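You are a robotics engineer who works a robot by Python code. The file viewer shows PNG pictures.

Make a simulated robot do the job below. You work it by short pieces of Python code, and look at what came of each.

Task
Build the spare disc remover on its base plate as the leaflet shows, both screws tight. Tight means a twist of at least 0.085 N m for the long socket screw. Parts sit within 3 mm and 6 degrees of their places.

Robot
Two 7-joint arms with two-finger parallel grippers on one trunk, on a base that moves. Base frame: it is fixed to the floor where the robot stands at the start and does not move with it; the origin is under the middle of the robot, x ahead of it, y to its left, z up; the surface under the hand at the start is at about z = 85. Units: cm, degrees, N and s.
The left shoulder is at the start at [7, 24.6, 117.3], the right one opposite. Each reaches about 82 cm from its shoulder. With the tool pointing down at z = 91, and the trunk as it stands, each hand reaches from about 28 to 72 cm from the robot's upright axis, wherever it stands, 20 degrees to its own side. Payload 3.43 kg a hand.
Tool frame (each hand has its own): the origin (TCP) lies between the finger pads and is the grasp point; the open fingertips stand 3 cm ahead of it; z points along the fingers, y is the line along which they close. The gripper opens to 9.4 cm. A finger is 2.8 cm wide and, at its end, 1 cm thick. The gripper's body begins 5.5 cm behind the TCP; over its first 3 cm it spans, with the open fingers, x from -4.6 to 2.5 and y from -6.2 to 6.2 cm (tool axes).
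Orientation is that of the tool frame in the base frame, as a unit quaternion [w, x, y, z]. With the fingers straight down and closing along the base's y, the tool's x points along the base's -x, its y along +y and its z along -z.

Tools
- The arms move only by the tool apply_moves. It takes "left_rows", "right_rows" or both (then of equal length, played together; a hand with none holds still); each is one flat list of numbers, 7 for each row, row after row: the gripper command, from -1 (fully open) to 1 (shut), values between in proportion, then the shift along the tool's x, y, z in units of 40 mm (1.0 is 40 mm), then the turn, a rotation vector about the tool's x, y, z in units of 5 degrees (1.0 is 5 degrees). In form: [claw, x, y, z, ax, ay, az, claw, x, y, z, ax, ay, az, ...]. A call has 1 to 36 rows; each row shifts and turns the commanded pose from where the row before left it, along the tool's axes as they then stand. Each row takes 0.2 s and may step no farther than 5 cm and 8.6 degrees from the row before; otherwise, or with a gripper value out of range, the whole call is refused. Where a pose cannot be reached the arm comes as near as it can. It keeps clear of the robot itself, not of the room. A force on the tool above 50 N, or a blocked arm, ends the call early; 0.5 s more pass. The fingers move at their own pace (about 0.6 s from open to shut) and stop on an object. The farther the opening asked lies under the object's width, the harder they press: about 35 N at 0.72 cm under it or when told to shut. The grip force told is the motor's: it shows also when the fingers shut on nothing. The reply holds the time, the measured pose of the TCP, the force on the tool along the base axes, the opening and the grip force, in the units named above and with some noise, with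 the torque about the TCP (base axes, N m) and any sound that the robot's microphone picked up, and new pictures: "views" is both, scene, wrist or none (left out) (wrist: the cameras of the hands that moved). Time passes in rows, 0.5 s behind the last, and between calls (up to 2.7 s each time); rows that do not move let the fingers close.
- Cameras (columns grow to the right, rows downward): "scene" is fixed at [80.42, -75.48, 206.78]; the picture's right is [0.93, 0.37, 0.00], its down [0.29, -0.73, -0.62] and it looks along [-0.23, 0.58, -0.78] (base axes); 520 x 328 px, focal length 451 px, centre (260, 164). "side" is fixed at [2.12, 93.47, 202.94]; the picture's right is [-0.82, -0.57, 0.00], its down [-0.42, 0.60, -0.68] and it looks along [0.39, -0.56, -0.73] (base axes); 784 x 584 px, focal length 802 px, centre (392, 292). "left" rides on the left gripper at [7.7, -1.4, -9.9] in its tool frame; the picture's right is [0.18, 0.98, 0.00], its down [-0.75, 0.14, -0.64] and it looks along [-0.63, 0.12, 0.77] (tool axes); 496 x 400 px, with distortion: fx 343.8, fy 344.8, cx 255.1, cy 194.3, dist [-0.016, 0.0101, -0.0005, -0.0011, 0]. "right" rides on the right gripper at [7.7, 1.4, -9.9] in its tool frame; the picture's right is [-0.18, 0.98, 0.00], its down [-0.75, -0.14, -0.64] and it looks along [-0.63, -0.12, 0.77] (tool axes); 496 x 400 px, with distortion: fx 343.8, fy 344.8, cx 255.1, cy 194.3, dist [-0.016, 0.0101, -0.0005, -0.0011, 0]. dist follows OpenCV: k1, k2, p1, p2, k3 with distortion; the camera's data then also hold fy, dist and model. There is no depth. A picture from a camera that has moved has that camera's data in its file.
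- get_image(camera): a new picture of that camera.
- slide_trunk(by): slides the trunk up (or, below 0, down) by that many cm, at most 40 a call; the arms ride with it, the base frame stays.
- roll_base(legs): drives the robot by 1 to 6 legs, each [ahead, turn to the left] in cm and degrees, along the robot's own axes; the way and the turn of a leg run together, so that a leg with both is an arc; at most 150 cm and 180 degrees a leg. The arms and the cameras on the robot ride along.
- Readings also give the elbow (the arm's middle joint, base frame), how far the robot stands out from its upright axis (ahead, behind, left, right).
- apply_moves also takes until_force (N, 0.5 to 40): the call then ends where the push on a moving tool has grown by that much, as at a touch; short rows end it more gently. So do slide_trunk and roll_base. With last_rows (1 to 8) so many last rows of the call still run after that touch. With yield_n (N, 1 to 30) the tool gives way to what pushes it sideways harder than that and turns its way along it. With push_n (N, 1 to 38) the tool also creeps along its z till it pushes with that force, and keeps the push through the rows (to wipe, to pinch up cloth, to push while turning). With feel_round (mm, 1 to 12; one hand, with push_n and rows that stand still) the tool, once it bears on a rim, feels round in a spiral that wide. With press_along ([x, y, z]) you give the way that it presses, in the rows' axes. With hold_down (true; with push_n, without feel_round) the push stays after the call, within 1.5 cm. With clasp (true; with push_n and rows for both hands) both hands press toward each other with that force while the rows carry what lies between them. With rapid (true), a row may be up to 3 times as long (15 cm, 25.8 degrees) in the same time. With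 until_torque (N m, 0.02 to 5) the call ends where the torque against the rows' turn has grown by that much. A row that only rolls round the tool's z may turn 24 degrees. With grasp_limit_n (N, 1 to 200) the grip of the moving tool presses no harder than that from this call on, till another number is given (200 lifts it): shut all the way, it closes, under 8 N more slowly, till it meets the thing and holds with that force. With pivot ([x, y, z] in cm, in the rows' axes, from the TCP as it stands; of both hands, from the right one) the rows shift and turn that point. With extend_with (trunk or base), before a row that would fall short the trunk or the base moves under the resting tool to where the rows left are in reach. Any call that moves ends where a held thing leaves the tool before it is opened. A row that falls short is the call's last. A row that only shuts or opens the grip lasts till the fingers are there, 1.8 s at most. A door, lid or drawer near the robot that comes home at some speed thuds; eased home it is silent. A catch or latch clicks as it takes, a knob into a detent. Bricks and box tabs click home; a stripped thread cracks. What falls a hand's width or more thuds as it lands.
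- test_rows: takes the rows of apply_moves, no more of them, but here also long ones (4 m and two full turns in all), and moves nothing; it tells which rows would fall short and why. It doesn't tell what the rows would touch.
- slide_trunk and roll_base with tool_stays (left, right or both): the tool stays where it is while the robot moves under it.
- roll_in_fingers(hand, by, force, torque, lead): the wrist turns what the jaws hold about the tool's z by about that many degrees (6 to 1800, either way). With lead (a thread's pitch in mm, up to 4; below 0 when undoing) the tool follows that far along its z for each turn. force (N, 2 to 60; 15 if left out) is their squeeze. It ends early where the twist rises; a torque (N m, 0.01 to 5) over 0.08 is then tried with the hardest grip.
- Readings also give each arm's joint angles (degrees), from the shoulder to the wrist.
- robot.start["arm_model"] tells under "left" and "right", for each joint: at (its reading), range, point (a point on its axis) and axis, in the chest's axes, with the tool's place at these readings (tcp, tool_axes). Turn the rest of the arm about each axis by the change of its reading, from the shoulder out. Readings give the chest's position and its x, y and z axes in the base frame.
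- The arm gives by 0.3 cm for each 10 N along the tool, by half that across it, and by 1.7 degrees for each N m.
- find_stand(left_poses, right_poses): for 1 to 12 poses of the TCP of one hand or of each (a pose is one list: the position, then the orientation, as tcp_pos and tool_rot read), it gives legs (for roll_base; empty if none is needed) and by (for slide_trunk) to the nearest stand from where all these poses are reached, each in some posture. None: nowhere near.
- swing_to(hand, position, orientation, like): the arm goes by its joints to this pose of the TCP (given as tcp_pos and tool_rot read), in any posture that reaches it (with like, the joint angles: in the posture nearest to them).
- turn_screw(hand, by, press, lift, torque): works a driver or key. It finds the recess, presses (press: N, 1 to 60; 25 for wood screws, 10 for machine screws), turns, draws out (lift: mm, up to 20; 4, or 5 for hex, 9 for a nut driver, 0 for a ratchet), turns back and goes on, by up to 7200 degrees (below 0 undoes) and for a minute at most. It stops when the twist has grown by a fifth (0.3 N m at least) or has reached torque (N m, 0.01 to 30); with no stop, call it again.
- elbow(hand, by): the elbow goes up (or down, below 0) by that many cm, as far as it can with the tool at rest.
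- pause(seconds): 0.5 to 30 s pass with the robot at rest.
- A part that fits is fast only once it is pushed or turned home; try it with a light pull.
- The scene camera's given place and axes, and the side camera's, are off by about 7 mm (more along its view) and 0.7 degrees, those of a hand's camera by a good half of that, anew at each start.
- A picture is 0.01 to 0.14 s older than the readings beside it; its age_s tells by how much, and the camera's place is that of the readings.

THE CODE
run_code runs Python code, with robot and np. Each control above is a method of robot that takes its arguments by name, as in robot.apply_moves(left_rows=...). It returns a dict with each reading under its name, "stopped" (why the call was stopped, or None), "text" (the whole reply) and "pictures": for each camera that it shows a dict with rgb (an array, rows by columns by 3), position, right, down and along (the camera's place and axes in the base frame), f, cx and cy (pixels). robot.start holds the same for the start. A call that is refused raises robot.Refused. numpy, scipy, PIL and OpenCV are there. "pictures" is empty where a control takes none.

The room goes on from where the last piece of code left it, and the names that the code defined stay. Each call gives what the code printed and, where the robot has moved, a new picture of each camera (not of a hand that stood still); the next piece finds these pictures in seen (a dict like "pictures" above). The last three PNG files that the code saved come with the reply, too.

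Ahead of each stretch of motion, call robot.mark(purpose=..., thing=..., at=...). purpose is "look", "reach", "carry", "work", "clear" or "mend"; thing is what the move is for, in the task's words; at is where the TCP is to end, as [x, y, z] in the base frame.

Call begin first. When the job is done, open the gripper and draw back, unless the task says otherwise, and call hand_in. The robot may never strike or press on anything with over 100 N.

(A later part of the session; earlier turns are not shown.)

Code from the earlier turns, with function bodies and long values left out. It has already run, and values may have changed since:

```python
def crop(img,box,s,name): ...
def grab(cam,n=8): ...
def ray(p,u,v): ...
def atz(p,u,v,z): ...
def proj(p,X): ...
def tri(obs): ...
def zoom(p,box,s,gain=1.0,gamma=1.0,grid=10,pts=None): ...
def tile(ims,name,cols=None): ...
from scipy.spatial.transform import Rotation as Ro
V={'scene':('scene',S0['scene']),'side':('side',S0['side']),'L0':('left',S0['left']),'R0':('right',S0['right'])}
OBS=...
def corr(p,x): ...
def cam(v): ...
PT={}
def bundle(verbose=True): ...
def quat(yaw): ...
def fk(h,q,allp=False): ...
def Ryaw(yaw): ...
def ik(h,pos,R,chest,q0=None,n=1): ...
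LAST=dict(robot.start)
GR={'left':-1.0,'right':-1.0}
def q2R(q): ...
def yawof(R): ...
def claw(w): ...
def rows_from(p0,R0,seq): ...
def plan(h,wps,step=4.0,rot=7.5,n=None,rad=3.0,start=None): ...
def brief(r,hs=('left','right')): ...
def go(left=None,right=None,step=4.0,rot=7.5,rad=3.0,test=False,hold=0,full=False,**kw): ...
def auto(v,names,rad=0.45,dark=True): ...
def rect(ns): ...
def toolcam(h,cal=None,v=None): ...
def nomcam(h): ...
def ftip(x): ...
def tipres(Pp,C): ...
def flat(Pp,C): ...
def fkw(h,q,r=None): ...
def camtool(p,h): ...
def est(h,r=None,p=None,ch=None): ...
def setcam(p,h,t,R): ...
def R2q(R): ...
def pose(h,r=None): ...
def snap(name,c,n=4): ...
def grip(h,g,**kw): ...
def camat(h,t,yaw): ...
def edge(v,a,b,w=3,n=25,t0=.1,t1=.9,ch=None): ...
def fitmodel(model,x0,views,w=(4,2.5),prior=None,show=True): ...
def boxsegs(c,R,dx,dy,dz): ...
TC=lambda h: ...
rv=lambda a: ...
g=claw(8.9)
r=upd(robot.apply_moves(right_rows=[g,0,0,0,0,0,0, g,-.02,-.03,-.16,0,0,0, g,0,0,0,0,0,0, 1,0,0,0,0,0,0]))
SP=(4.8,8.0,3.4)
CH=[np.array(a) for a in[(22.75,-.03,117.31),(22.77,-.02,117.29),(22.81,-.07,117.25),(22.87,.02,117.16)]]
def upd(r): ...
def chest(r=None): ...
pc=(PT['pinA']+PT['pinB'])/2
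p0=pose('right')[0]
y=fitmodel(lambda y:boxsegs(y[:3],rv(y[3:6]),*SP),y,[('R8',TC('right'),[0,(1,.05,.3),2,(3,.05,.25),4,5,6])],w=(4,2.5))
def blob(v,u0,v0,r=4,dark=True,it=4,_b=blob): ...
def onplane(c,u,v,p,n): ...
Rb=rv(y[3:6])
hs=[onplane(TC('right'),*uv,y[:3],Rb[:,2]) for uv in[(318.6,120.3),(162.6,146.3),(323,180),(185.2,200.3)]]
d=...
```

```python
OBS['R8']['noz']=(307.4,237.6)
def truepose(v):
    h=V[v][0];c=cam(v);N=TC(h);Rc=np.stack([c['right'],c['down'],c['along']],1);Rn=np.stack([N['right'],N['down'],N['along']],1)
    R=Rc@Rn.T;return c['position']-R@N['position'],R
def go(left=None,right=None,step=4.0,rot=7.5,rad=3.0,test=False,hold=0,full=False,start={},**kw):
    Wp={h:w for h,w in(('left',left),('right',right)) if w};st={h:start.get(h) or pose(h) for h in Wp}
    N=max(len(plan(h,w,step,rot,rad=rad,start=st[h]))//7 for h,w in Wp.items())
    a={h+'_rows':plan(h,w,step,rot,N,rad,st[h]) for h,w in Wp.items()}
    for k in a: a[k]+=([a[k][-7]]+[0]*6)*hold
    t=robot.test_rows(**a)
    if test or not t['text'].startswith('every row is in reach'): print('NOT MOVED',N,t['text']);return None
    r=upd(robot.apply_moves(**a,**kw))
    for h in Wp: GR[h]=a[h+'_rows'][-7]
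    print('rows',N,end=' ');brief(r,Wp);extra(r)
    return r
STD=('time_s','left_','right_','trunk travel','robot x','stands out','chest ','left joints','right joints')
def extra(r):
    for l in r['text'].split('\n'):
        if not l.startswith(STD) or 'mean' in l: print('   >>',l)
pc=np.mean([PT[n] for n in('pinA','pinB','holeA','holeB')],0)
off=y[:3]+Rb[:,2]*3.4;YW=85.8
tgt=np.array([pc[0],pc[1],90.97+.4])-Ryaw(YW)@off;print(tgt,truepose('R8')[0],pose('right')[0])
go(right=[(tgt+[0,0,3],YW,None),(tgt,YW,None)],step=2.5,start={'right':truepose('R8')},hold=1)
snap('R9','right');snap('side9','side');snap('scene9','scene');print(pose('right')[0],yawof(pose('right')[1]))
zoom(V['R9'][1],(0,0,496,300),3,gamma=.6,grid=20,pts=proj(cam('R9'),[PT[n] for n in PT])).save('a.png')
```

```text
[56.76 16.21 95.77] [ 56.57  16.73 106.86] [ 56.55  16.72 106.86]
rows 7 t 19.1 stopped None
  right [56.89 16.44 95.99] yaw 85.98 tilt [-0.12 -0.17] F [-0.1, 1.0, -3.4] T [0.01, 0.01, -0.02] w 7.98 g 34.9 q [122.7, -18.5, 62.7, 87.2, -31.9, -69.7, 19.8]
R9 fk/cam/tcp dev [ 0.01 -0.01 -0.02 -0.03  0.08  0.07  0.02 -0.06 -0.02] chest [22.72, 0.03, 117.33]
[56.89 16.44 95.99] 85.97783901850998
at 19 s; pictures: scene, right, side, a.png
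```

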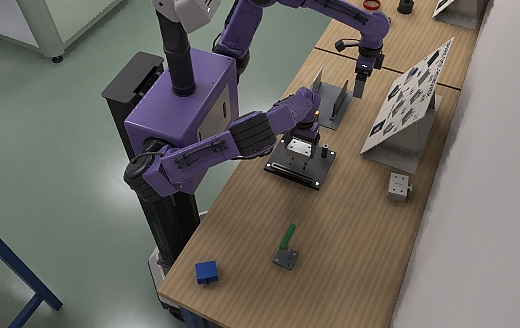

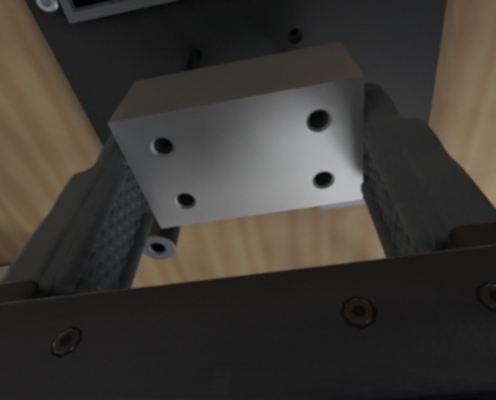

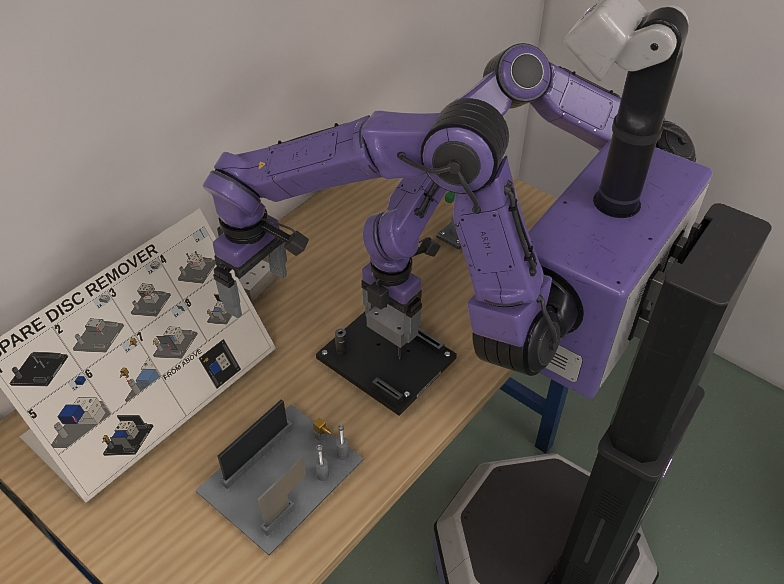

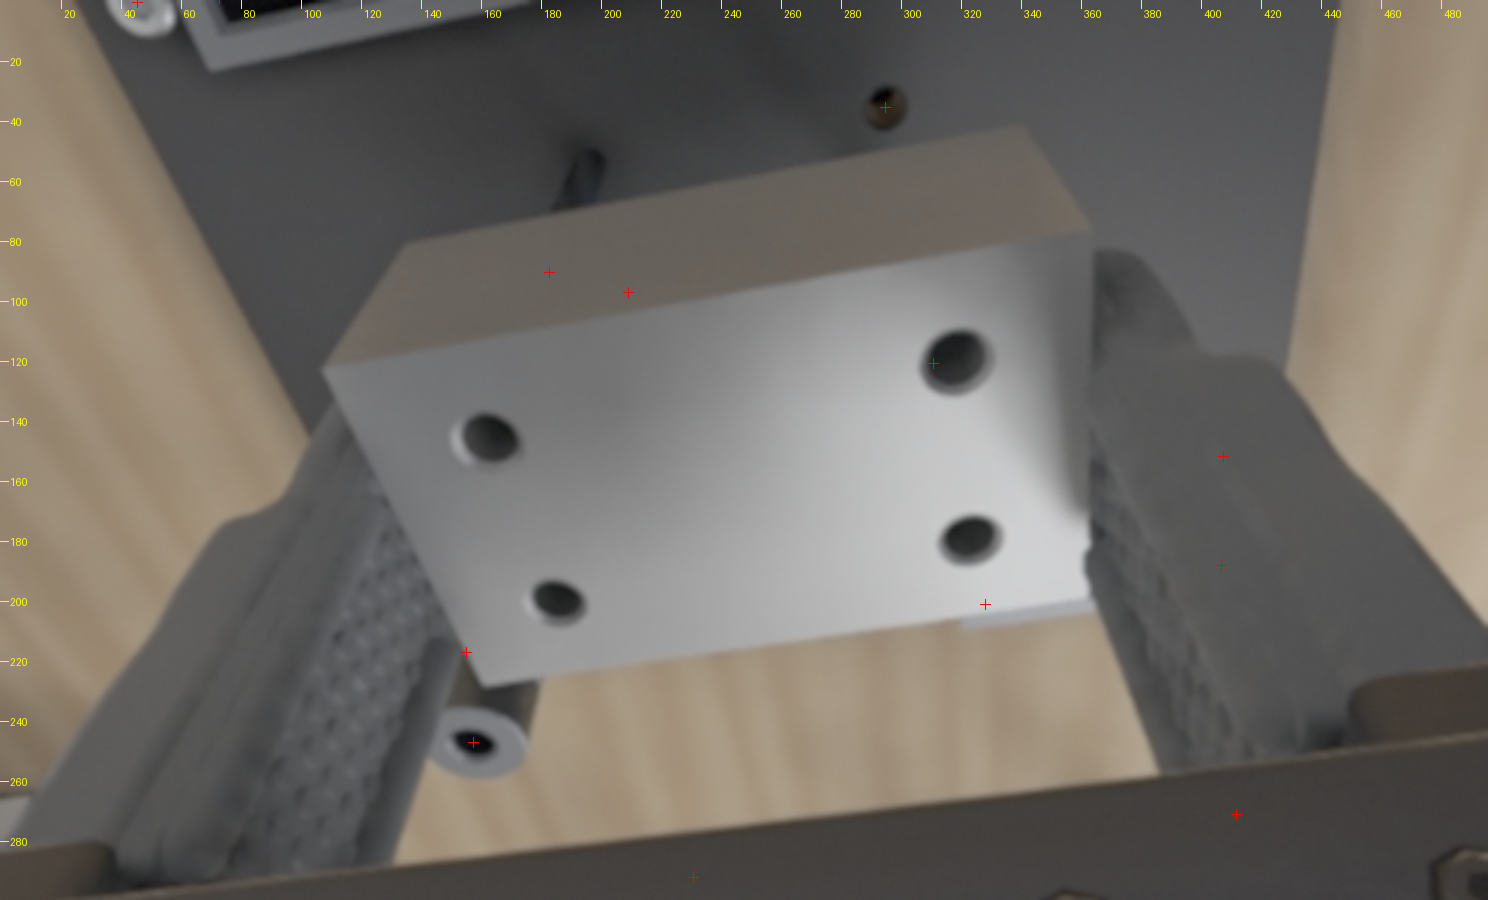

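```python
OBS['R9']=dict(holeA=(294.7,35.3),post=(157.9,246.9))
bundle(['pinA','pinB','holeA','holeB','post'])
pc=np.mean([PT[n] for n in('pinA','pinB','holeA','holeB')],0)
tgt=np.array([pc[0],pc[1],90.97+.2])-Ryaw(YW)@off;print(tgt,truepose('R9')[0])
go(right=[(tgt,YW,None)],step=1,start={'right':truepose('R9')})
snap('R10','right');t,R=pose('right');print(t,yawof(R),'bottom',t+R@off,'aim',pc)
print(blob('R10',294,38,10),blob('R9',294,35,10),proj(cam('R10'),[PT['holeA'],PT['post']]),blob('R10',157,250,9),blob('R9',157,247,9))
```

```text
scene rms 0.11 {}
side rms 0.12 {}
L0 rms 0.17 {}
R0 rms 0.11 {}
R1 rms 0.09 {}
R2 rms 0.05 {}
R4 rms 0.03 {}
R8 rms 0.15 {}
R9 rms 0.02 {}
scene [-0.17 -0.    0.17 -0.64 -0.17  0.21] sd [0.36 0.39 0.31 0.15 0.14 0.13]
side [-0.03  0.09  0.59  0.19 -0.18 -0.65] sd [0.33 0.33 0.34 0.13 0.12 0.12]
left [ 0.17  0.27 -0.35 -0.26  0.01 -0.06] sd [0.05 0.05 0.05 0.17 0.15 0.12]
right [0.23 0.04 1.41 0.26 0.22 0.02] sd [0.03 0.03 0.04 0.11 0.11 0.09]
holeA [54.13 15.08 86.22] [0.04 0.05 0.11]
holeB [59.45 17.11 86.22] [0.05 0.05 0.11]
pinA [54.28 17.45 90.94] [0.04 0.05 0.1 ]
pinB [59.28 14.7  90.95] [0.05 0.05 0.1 ]
post [63.83 22.57 91.8 ] [0.06 0.07 0.09]
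[56.77 16.21 95.57] [56.9  16.44 95.99]
rows 3 t 20.0 stopped None
  right [56.81 16.13 95.58] yaw 85.98 tilt [-0.08 -0.25] F [-0.6, 0.3, -4.0] T [0.0, 0.01, 0.01] w 7.98 g 34.7 q [122.7, -18.3, 62.2, 88.1, -32.5, -68.8, 19.8]
R10 fk/cam/tcp dev [-0.01 -0.05 -0.05 -0.02  0.05  0.07  0.04  0.05  0.03] chest [22.74, 0.02, 117.33]
[56.81 16.13 95.58] 85.9776050124829 bottom [56.83 15.98 91.18] aim [56.78 16.09 88.58]
(295.14, 43.73) (294.62, 35.67) [[295.08  44.5 ]
 [157.3  256.44]] (158.12, 257.45) (157.8, 247.43)
at 20 s; pictures: scene, right, side
```

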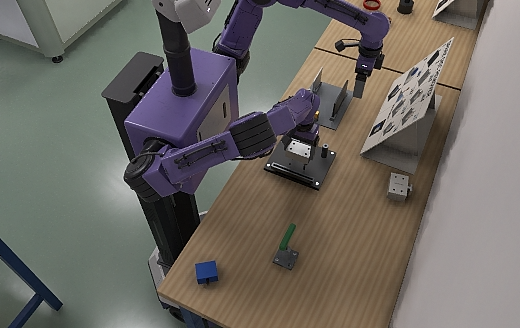

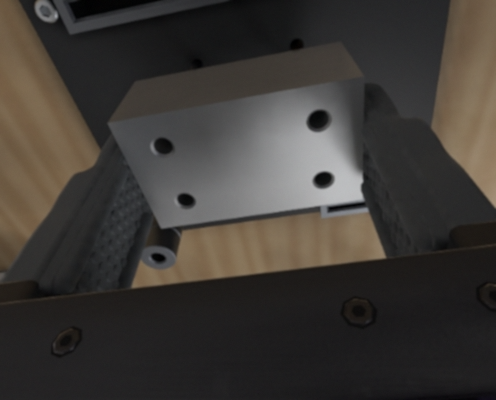

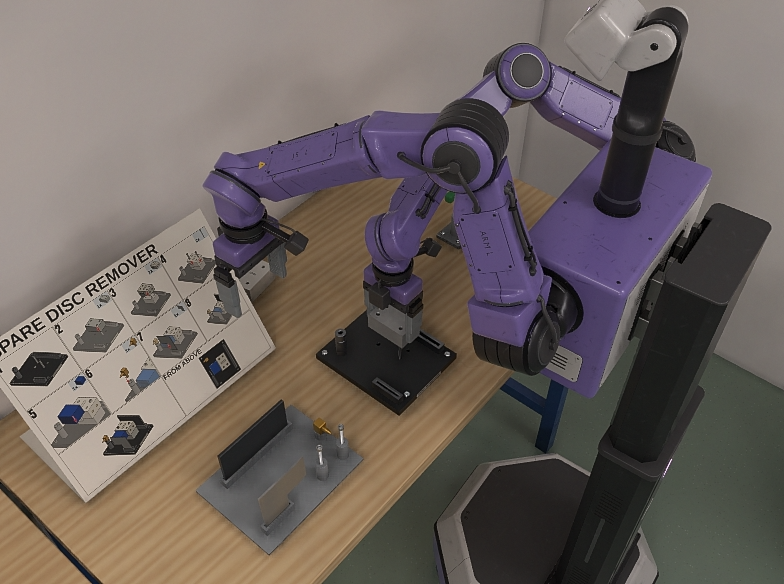

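```python
def wrows(h,deltas,g=None,R=None):
    R=pose(h)[1] if R is None else R;out=[]
    for d in deltas: out+=[GR[h] if g is None else g]+list(R.T@np.array(d,float)/4)+[0,0,0]
    return [float(a) for a in out]
def rel(h,deltas,g=None,**kw):
    r=upd(robot.apply_moves(**{h+'_rows':wrows(h,deltas,g)},**kw))
    if g is not None: GR[h]=g
    brief(r,[h]);extra(r);return r
robot.mark(purpose='carry',thing='spacer block of the disc remover',at=[56.8,16.2,90.6])
r=rel('right',[(-.03,.05,-.15)]+[(0,0,-.2)]*3+[(0,0,-.45)]*9+[(0,0,-.2)]*3,until_force=7)
```

```text
t 23.9 stopped stopped in row 16 (right hand): the force on the tool changed by as much as was asked; the commanded pose now lies on the row's line, as far along as the tool got
  right [56.73 16.24 90.76] yaw 85.85 tilt [-0.21  0.3 ] F [0.1, 0.2, -2.3] T [0.01, 0.03, 0.0] w 7.98 g 35.0 q [111.4, -17.8, 62.2, 86.7, -44.7, -69.2, 25.0]
   >> stopped in row 16 (right hand): the force on the tool changed by as much as was asked; the commanded pose now lies on the row's line, as far along as the tool got
at 24 s; pictures: scene, right, side
```

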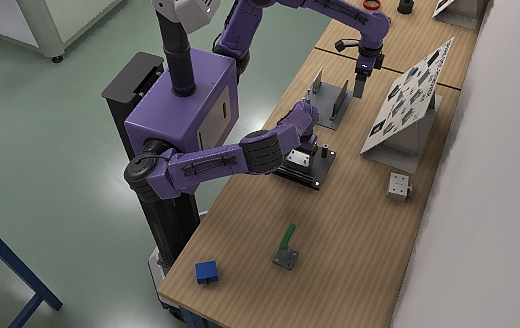

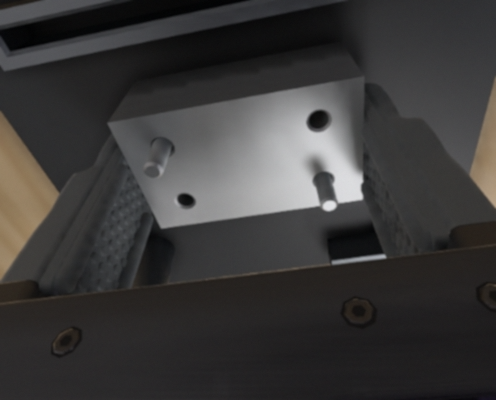

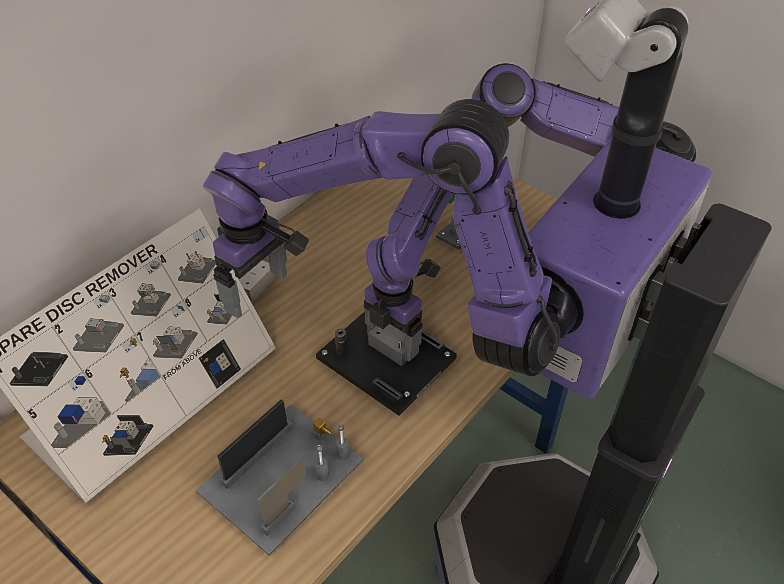

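```python
snap('R11','right')
OBS['R11']=dict(pinA=blob('R11',329,205.5,8,False));print(OBS['R11'],proj(cam('R11'),[PT['pinA'],PT['pinB']]))
del OBS['R11']
cc=(PT['cyFR']+PT['cyNL'])/2;d=PT['cyNL']-PT['cyNR'];cy=np.degrees(np.arctan2(d[1],d[0]))-90;print(cc,cy,PT['key'])
robot.mark(purpose='clear',thing='spacer block of the disc remover',at=[56.7,16.2,96])
grip('right',-1)
robot.mark(purpose='reach',thing='cylinder block of the disc remover',at=[cc[0],cc[1],89.6])
go(right=[((56.73,16.24,100),85.85,None),((74.5,-17.5,106),86,None)],left=[((77,18.3,108),3,None),((cc[0],cc[1],101),cy,None),((cc[0],cc[1],94),cy,None)],rad=4,step=3.5,hold=1)
snap('L12','left');snap('R12','right')
zoom(V['L12'][1],(110,0,400,200),4,gamma=.7,pts=proj(cam('L12'),[PT[n] for n in('cyFR','cyNL','cyNR')])).save('a.png')
```

```text
R11 fk/cam/tcp dev [ 0.03 -0.02 -0.01 -0.07  0.03  0.09  0.01 -0.   -0.08] chest [22.78, -0.05, 117.19]
{'pinA': (328.92, 205.2)} [[327.15 200.71]
 [152.99 167.07]]
[89.78 18.66 88.41] 5.462185091827891 [ 64.47 -17.58  97.82]
t 24.4 stopped None
  right [56.76 16.25 90.73] yaw 85.84 tilt [-0.17  0.26] F [0.3, 0.4, -0.7] T [0.0, -0.04, 0.0] w 9.41 g 0.1 q [111.4, -17.9, 62.1, 86.6, -44.7, -69.2, 25.0]
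rows 15 t 27.9 stopped None
  left [89.96 18.47 93.94] yaw 5.65 tilt [-0.06  0.15] F [0.6, -0.4, -0.3] T [-0.05, -0.03, -0.01] w 9.41 g 0.0 q [107.4, -8.0, -4.7, 40.0, 30.1, -79.9, 31.9]
  right [ 74.42 -17.39 105.97] yaw 85.94 tilt [0.2  0.04] F [0.1, 0.1, 0.0] T [0.03, 0.02, 0.03] w 9.41 g 0.0 q [124.0, 38.6, 59.4, 97.1, -36.1, -95.6, -8.0]
L12 fk/cam/tcp dev [ 0.03  0.03  0.03 -0.07 -0.09 -0.09  0.01  0.03  0.04] chest [22.84, -0.04, 117.31]
R12 fk/cam/tcp dev [ 0.03 -0.08 -0.01 -0.02  0.15  0.13 -0.04  0.   -0.12] chest [22.84, -0.04, 117.31]
at 28 s; pictures: scene, right, left, side, a.png
```

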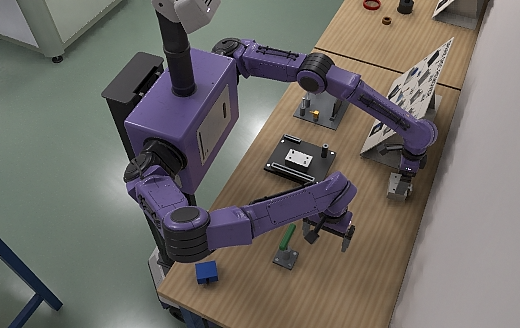

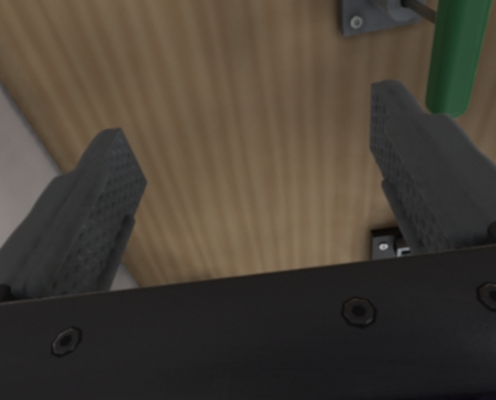

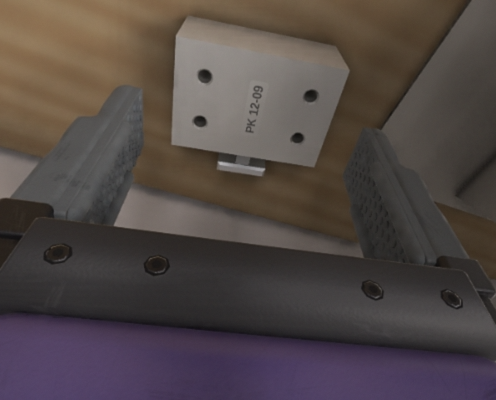

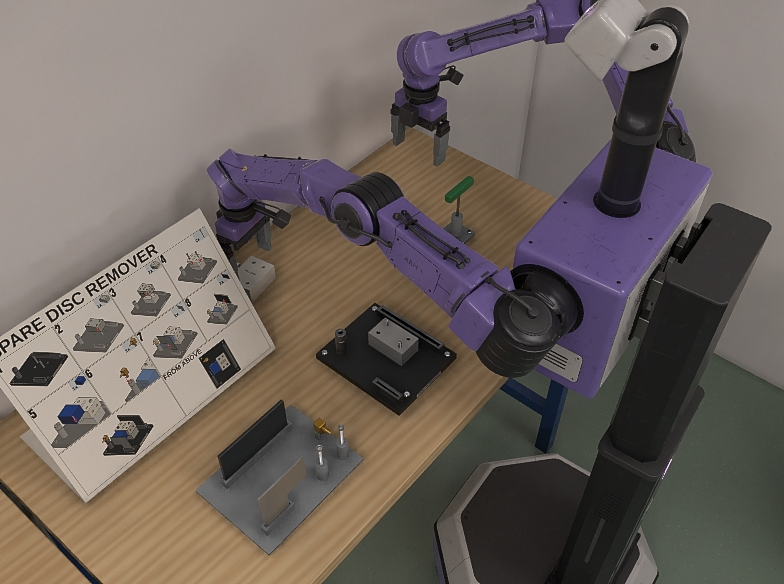

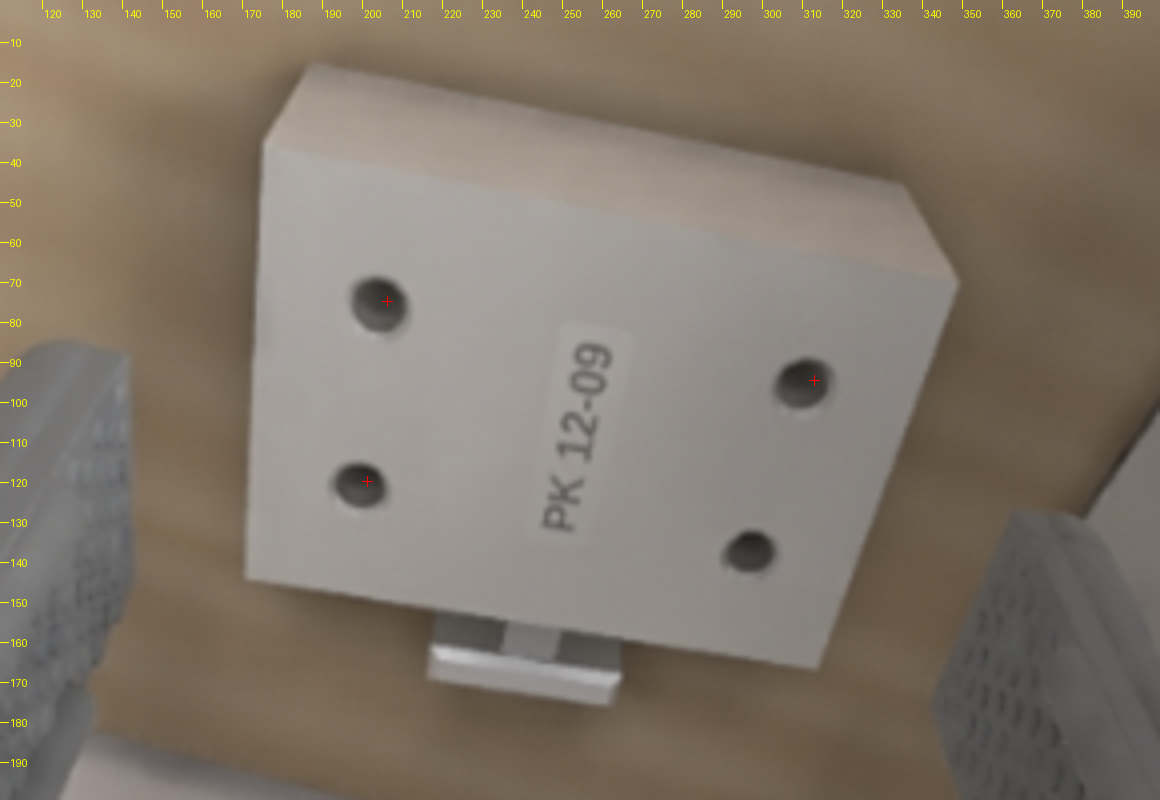

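```python
OBS['L12']=dict(cyNR=(204.3,76.6),cyNL=(310,96.2),cyFR=(199.4,121.7))
OBS['R12']=dict(bFR=blob('R12',383,246.5,6,False),kFL=blob('R12',356,22,9,False))
bundle(['cyNR','cyNL','cyFR','pinA','pinB'])
zt=np.mean([PT[n][2] for n in('cyNR','cyNL','cyFR')])
x=fitmodel(lambda x:boxsegs(np.r_[x[:2],zt],Ryaw(x[2]),*x[3:6]),[89.85,18.55,5.5,5.7,8.0,3.4],[('L12',cam('L12'),[1,2,3,4,5,6])],w=(5,3,2.5))
robot.mark(purpose='reach',thing='cylinder block of the disc remover',at=[x[0],x[1],zt+1.15])
go(left=[((x[0],x[1],92.5),x[2],None),((x[0],x[1],zt+1.1),x[2],None)],step=1.2,rad=.7,until_force=6)
snap('L13','left')
CY=tuple(x[3:6]*8/x[4])
y=fitmodel(lambda y:boxsegs(y[:3],rv(y[3:6]),*CY),[0,0,1.1,0,0,0],[('L13',TC('left'),[0,1,2,3,4,5,6])],w=(8,4,2.5))
```

```text
scene rms 0.11 {}
side rms 0.13 {}
L0 rms 0.17 {}
R0 rms 0.11 {}
R1 rms 0.08 {}
R2 rms 0.06 {}
R4 rms 0.03 {}
R8 rms 0.16 {}
R9 rms 0.04 {}
L12 rms 0.06 {}
R12 rms 0.12 {}
scene [-0.14 -0.05  0.05 -0.65 -0.18  0.26] sd [0.35 0.38 0.27 0.14 0.14 0.11]
side [ 0.07  0.08  0.58  0.2  -0.22 -0.57] sd [0.32 0.32 0.28 0.12 0.12 0.1 ]
left [ 0.18  0.25 -0.35 -0.32 -0.01 -0.03] sd [0.05 0.05 0.05 0.17 0.14 0.11]
right [0.24 0.04 1.41 0.25 0.17 0.05] sd [0.03 0.03 0.04 0.1  0.1  0.09]
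cyFR [91.27 16.12 88.45] [0.08 0.05 0.12]
cyNL [88.44 21.06 88.38] [0.07 0.06 0.12]
cyNR [88.91 15.92 88.42] [0.07 0.05 0.12]
pinA [54.3  17.45 90.96] [0.04 0.05 0.09]
pinB [59.29 14.7  90.96] [0.04 0.04 0.09]
L12/1 0.00±0.05; L12/2 -0.00±0.08; L12/3 0.01±0.10; L12/4 0.00±0.07; L12/5 0.02±0.03; L12/6 0.01±0.05; 
fit [89.88 18.6   5.35  5.59  8.    3.58]
rows 6 t 30.3 stopped None
  left [89.71 18.81 89.46] yaw 5.11 tilt [-0.02 -0.26] F [0.2, -0.8, -0.1] T [0.01, -0.01, 0.02] w 9.41 g 0.1 q [102.4, -7.6, -5.1, 38.8, 28.7, -75.2, 29.2]
L13 fk/cam/tcp dev [-0.01  0.03 -0.04  0.01 -0.02 -0.03  0.01 -0.03  0.11] chest [22.84, -0.03, 117.31]
L13/0 -0.03±0.23; L13/1 0.02±0.08; L13/2 -0.04±0.08; L13/3 0.00±0.13; L13/4 -0.04±0.08; L13/5 0.07±0.03; L13/6 -0.03±0.06; 
fit [-0.21 -0.21  1.04 -0.29 -0.04 -0.24]
at 30 s; pictures: scene, left, side
```

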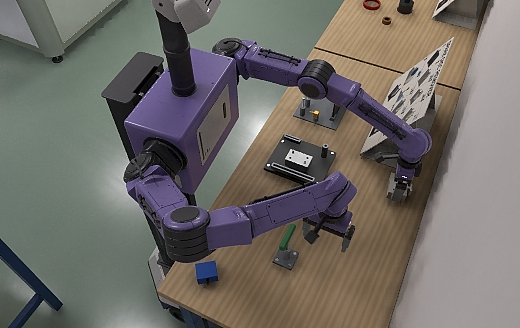

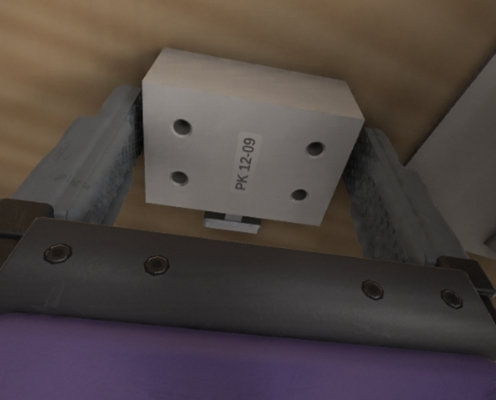

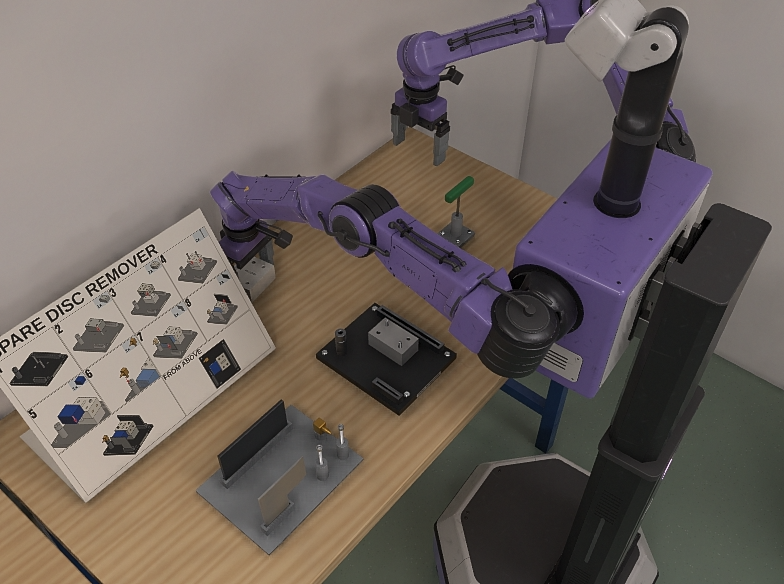

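```python
r=upd(robot.apply_moves(left_rows=[1,-.02,-.035,0,0,0,0]+[1,0,0,0,0,0,0]));GR['left']=1;brief(r,['left'])
T=[('left',(56.8,16.1,94.2),86),('left',(50.5,39.2,96),0),('left',(50.5,39.2,103),0),('left',(50.8,44.1,96),0),('left',(54.1,15.1,103),0),('right',(64.5,-17.6,99),86),('right',(54.1,15.1,107),0),('right',(59.45,17.1,107),0),('right',(45,-31,89.3),32),('right',(45,-31,97),32),('right',(57.1,21.2,94),-4),('right',(57.1,21.2,102),-4),
('left',(55.8,38.4,91),-4),('left',(63.8,22.5,95),-94),('left',(51.8,54,96),-94),('left',(51.4,25,97),-4),('left',(51.4,25,103),-4),('left',(62,47.3,95),-94),('left',(56.3,11.2,96),-4)]
def evalbase(bx,by,hd,dz=0,T=T):
    A=Ro.from_euler('z',hd,degrees=True).as_matrix();out=[]
    for h,p,yy in T:
        q,e=ik(h,A.T@(np.array(p)-[bx,by,0]),Ryaw(yy-hd),np.array([0,0,117.3+dz]));out.append('%d%s'%(q[3],'!%.1f'%e if e>.05 else ''))
    print(bx,by,hd,dz,' '.join(out))
for a in[(12,0,0),(15,0,0),(12,-1,10),(10,-1,10),(8,-2,15),(12,-2,20),(13,-1,10,7)]: evalbase(*a)
```

```text
t 31.2 stopped None
  left [89.78 18.62 89.47] yaw 5.11 tilt [ 0.04 -0.29] F [-1.2, -0.1, 1.4] T [0.14, 0.16, 0.04] w 7.99 g 35.0 q [102.0, -7.7, -5.0, 37.9, 28.8, -75.7, 29.6]
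12 0 0 0 114 123 123 118 119 96 73 51 137 140 54!1.5 55!1.4 112 99 101 129 127!0.4 89 112
15 0 0 0 121 129 129 123 126 104 79 61 140!1.1 140!2.4 59!0.7 59!0.7 118 107 107 135 131!2.2 96 119
12 -1 10 0 104 114 114 108 109 107 83 66 140!1.8 140!3.2 61 61 101 87 92 119 118 76 102
10 -1 10 0 98 110 109 104 105 102 79 60 140!0.3 140!1.6 55 56 96 81 87 114 114 70 97
8 -2 15 0 87 99 98 93 94 102 79 60 140!0.2 140!1.5 56 56 84 66 75 104 103 51 86
12 -2 20 0 92 103 103 97 99 116 93 78 140!4.3 140!5.8 74 74 89 72 80 108 108 59 91
13 -1 10 7 103 114 116 108 112 108 87 71 140 140!2.8 59 64 99 87 92 119 121 76 102
at 31 s; pictures: scene, left, side
```

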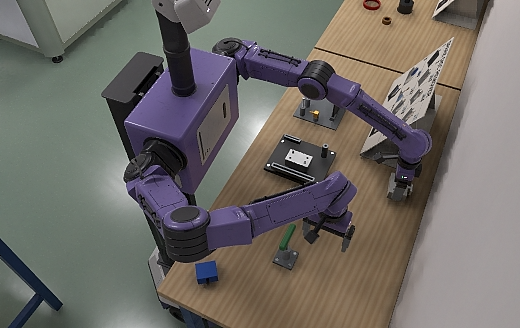

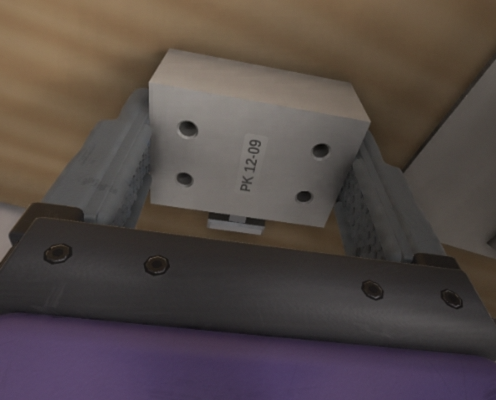

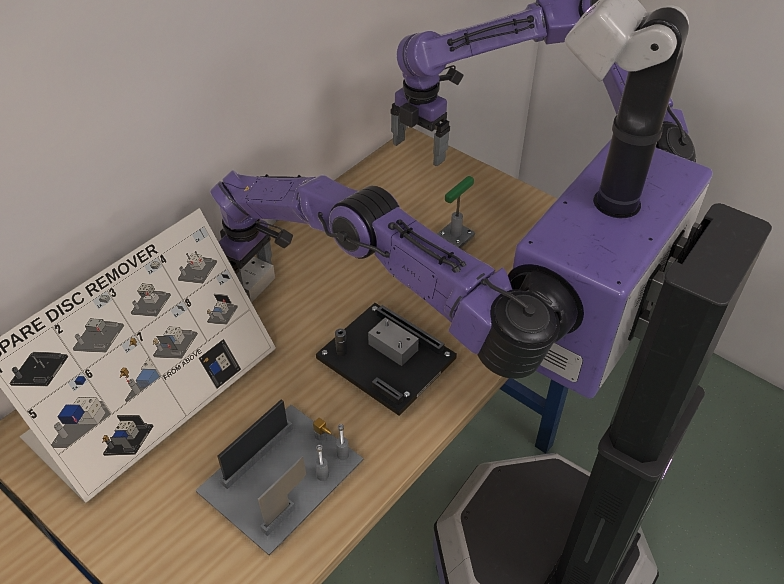

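```python
pc=np.mean([PT[n] for n in('pinA','pinB','holeA','holeB')],0)
robot.mark(purpose='carry',thing='cylinder block of the disc remover',at=[pc[0],pc[1],94.3])
go(left=[((89,18.2,96),5.1,None),((80,17,100),20,None),((pc[0],pc[1],104),86,None)],rad=4,hold=1)
snap('L14','left')
y=fitmodel(lambda y:boxsegs(y[:3],rv(y[3:6]),*CY),[-.15,0,1.05,0,0,0],[('L14',TC('left'),[0,(1,.05,.3),2,(3,.05,.25),4,5,6])],w=(6,3,2.5))
zoom(V['L14'][1],(60,0,440,270),4,gamma=.6,pts=proj(cam('L14'),[PT[n] for n in PT])).save('a.png')
```

```text
rows 15 t 35.0 stopped None
  left [ 56.71  15.99 104.04] yaw 86.13 tilt [0.13 0.17] F [0.9, -0.4, -3.7] T [-0.02, -0.02, 0.02] w 7.99 g 35.8 q [169.6, 21.4, 25.1, 136.8, -18.5, -55.5, 147.7]
L14 fk/cam/tcp dev [-0.04 -0.04 -0.02  0.01  0.04  0.05  0.06  0.04 -0.02] chest [22.86, -0.01, 117.36]
L14/0 -0.00±0.04; L14/1 0.06±0.09; L14/2 -0.06±0.12; L14/3 -0.05±0.07; L14/4 -0.08±0.10; L14/5 0.04±0.04; L14/6 0.02±0.35; 
fit [-0.21  0.01  1.01 -0.29  0.03  0.06]
at 35 s; pictures: scene, left, side, a.png
```

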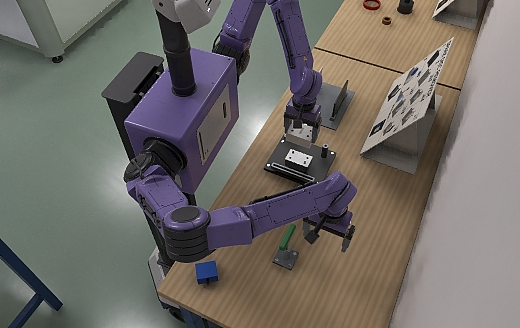

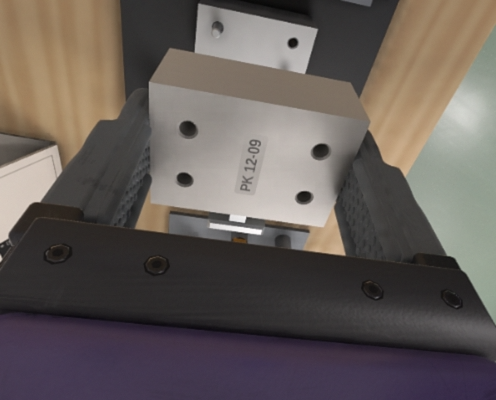

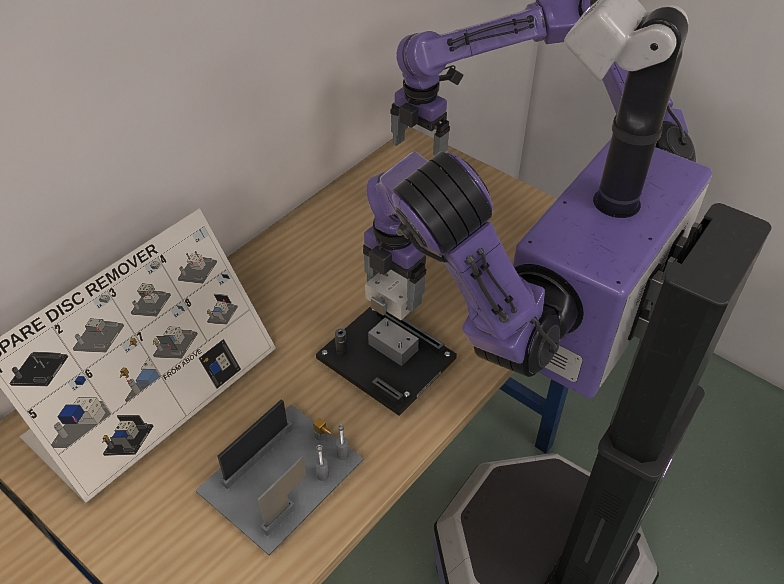

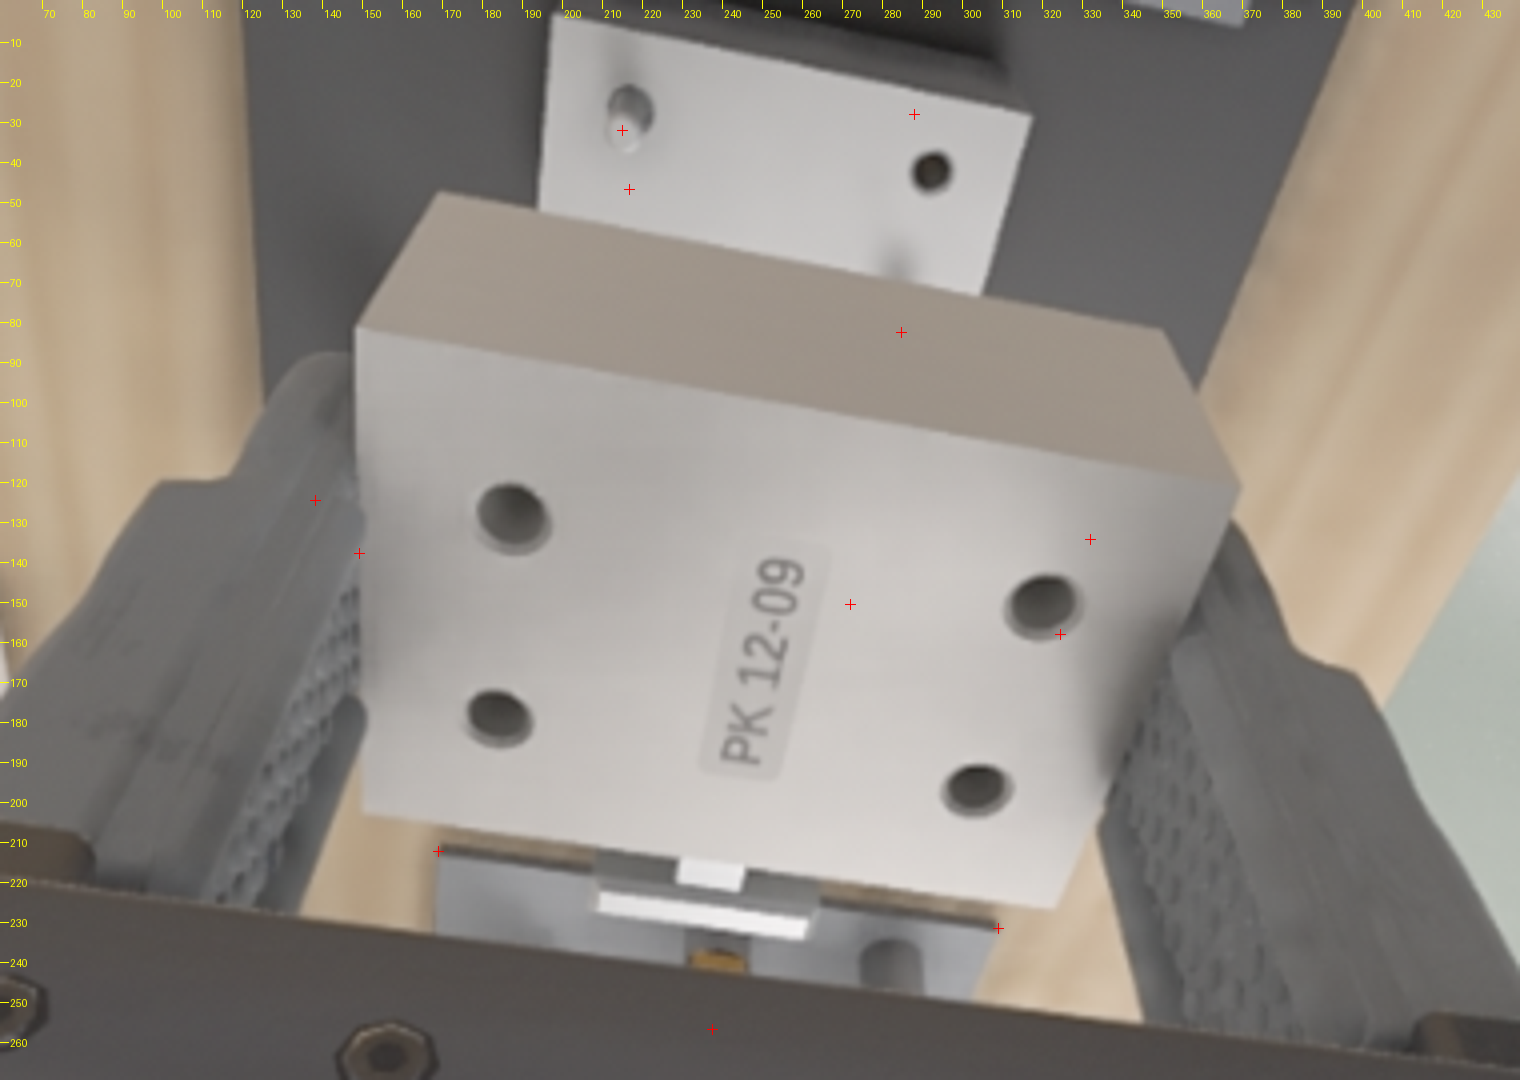

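```python
OBS['L14']=dict(pinB=(215.4,33.0),tFR=(168.7,212.6),tNR=(308.8,231.3))
bundle(['pinA','pinB','s1','s2','noz'])
Rb=rv(y[3:6])
hs=[onplane(TC('left'),*uv,y[:3],Rb[:,2]) for uv in[(187.6,129.2),(320.3,151.2),(184.3,179.2),(303.6,197.1)]]
print([Rb.T@(h-y[:3]) for h in hs])
for dz in(0,.3,.6):print(dz,[Rb.T@(onplane(TC('left'),*uv,y[:3]+Rb[:,2]*dz,Rb[:,2])-y[:3]) for uv in[(209,222),(208.7,227),(261.5,229.3),(260.7,234),(228.7,219.8),(244.8,222)]])
print('spacer hole',atz(cam('L14'),292.3,42.6,89.65),PT['holeA'])
pc=np.mean([PT[n] for n in('pinA','pinB','holeA','holeB')],0)
off=np.mean(hs,0)+Rb[:,2]*3.55;YW=86.05
tgt=np.array([pc[0],pc[1],91.05+.6])-Ryaw(YW)@off;print(tgt,truepose('L14')[0],pose('left')[0])
go(left=[(tgt+[0,0,3],YW,None),(tgt,YW,None)],step=2.2,start={'left':truepose('L14')},hold=1)
snap('L15','left');t,R=pose('left');print(t,yawof(R),'bottom',t+R@off,'aim',pc)
zoom(V['L15'][1],(60,0,496,150),3,gamma=.6,pts=proj(cam('L15'),[PT[n] for n in PT])).save('a.png')
```

```text
scene rms 0.11 {}
side rms 0.13 {}
L0 rms 0.18 {}
R0 rms 0.11 {}
R1 rms 0.09 {}
R2 rms 0.06 {}
R4 rms 0.03 {}
R8 rms 0.17 {}
R9 rms 0.04 {}
L12 rms 0.06 {}
R12 rms 0.12 {}
L14 rms 0.15 {}
scene [-0.15 -0.1   0.04 -0.67 -0.17  0.27] sd [0.35 0.37 0.27 0.14 0.13 0.11]
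side [ 0.07  0.06  0.54  0.18 -0.22 -0.57] sd [0.32 0.31 0.27 0.12 0.12 0.1 ]
left [ 0.17  0.25 -0.36 -0.33  0.03 -0.02] sd [0.04 0.05 0.05 0.14 0.12 0.11]
right [0.24 0.04 1.41 0.25 0.18 0.06] sd [0.03 0.03 0.04 0.1  0.09 0.09]
noz [55.87 38.56 89.45] [0.06 0.07 0.1 ]
pinA [54.29 17.46 90.97] [0.04 0.04 0.08]
pinB [59.28 14.71 90.98] [0.03 0.04 0.08]
s1 [50.51 39.35 93.92] [0.07 0.06 0.13]
s2 [50.86 44.31 93.98] [0.07 0.07 0.12]
[array([ 1.21, -2.58, -0.  ]), array([ 1.21,  2.58, -0.  ]), array([-1.18, -2.57,  0.  ]), array([-1.19,  2.58,  0.  ])]
0 [array([-3.49, -1.31, -0.  ]), array([-3.82, -1.29, -0.  ]), array([-3.5 ,  1.18, -0.  ]), array([-3.82,  1.21,  0.  ]), array([-3.17, -0.43, -0.  ]), array([-3.17,  0.32,  0.  ])]
0.3 [array([-3.79, -1.31,  0.3 ]), array([-4.13, -1.29,  0.3 ]), array([-3.8 ,  1.24,  0.3 ]), array([-4.13,  1.27,  0.3 ]), array([-3.47, -0.41,  0.3 ]), array([-3.46,  0.36,  0.3 ])]
0.6 [array([-4.09, -1.31,  0.6 ]), array([-4.44, -1.29,  0.6 ]), array([-4.1 ,  1.31,  0.6 ]), array([-4.44,  1.33,  0.6 ]), array([-3.76, -0.39,  0.6 ]), array([-3.76,  0.41,  0.6 ])]
spacer hole [54.1  15.09 89.65] [54.14 15.08 86.23]
[56.81 15.9  96.21] [ 56.71  15.97 104.03] [ 56.71  15.99 104.04]
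rows 6 t 36.7 stopped None
  left [57.03 15.9  96.21] yaw 86.08 tilt [0.13 0.14] F [0.2, 0.9, -3.4] T [-0.01, 0.0, 0.01] w 7.99 g 34.6 q [157.2, 12.9, 21.9, 137.2, -30.8, -36.7, 147.5]
L15 fk/cam/tcp dev [-0.03  0.02 -0.01  0.03 -0.09  0.06  0.04  0.05 -0.03] chest [22.86, 0.04, 117.41]
[57.03 15.9  96.21] 86.08402609771115 bottom [57.03 16.11 91.65] aim [56.79 16.09 88.6 ]
at 37 s; pictures: scene, left, side, a.png
```

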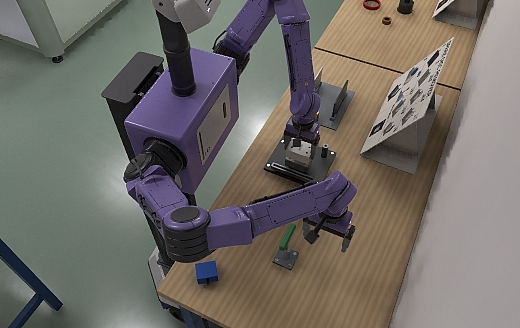

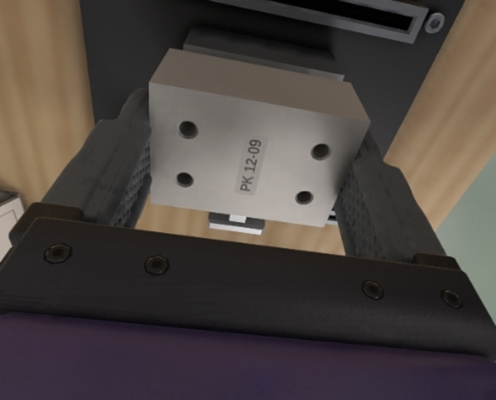

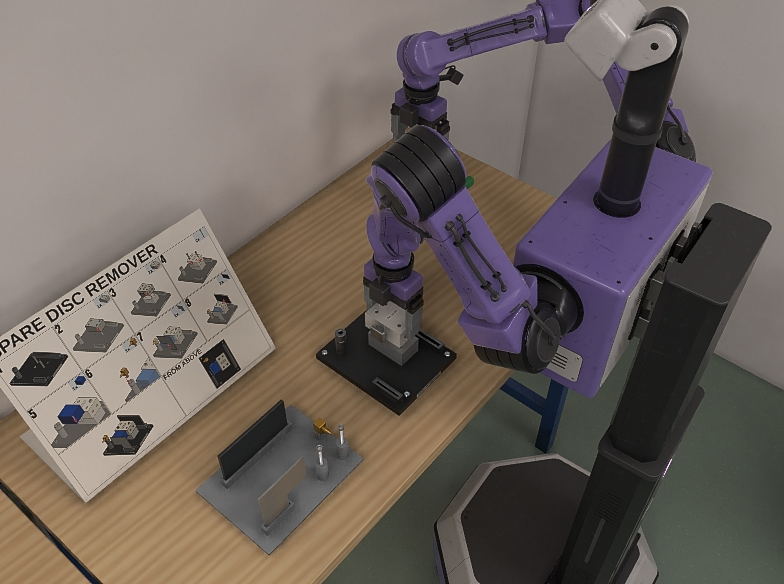

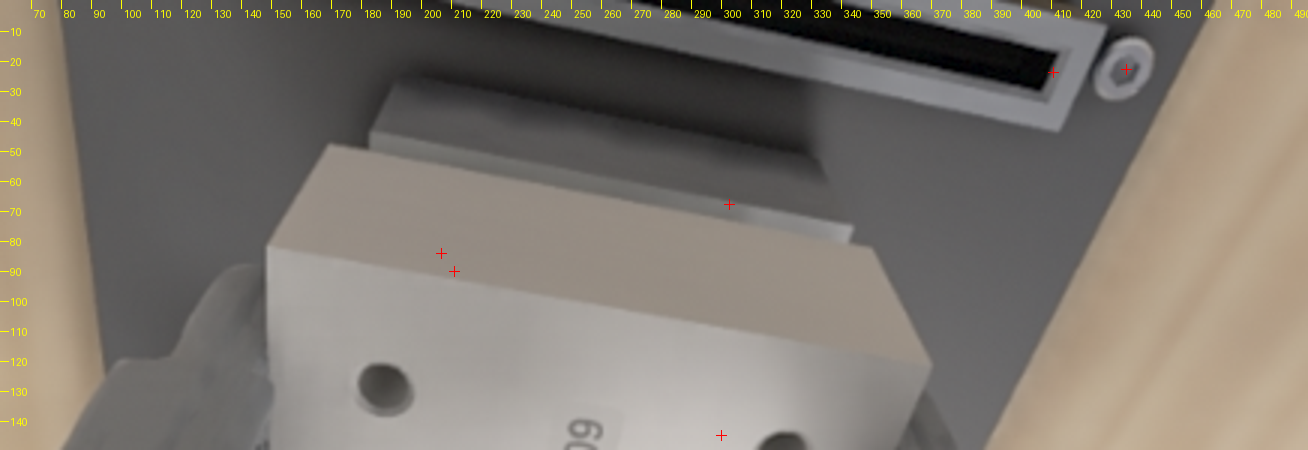

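```python
ex=np.array([np.cos(np.radians(-4)),np.sin(np.radians(-4)),0]);ey=np.array([-ex[1],ex[0],0])
a=[atz(cam('L15'),*uv,89.65)-pc for uv in[(182.3,43.4),(344,74.8)]];print([(round(k@ex,2),round(k@ey,2)) for k in a])
r=rel('left',[(-.2,-.02,-.2),(0,0,-.15)]+[(0,0,-.2)]*3+[(0,0,-.3)]*3+[(0,0,-.2)]*3,until_force=8)
snap('L16','left');t,R=pose('left');print('bottom',t+R@off)
```

```text
[(np.float64(3.99), np.float64(-2.38)), (np.float64(-4.01), np.float64(-2.38))]
t 39.5 stopped stopped in row 11 (left hand): the force on the tool changed by as much as was asked; the commanded pose now lies on the row's line, as far along as the tool got
  left [56.84 15.87 94.22] yaw 86.00 tilt [-0.11  0.06] F [-0.3, 2.5, -2.1] T [0.04, -0.01, -0.02] w 7.99 g 34.5 q [154.0, 9.9, 21.0, 136.9, -32.7, -31.9, 147.1]
   >> stopped in row 11 (left hand): the force on the tool changed by as much as was asked; the commanded pose now lies on the row's line, as far along as the tool got
L16 fk/cam/tcp dev [-0.04 -0.02 -0.01 -0.04 -0.01  0.03  0.12  0.06 -0.  ] chest [22.81, 0.08, 117.39]
bottom [56.81 16.07 89.67]
at 40 s; pictures: scene, left, side
```

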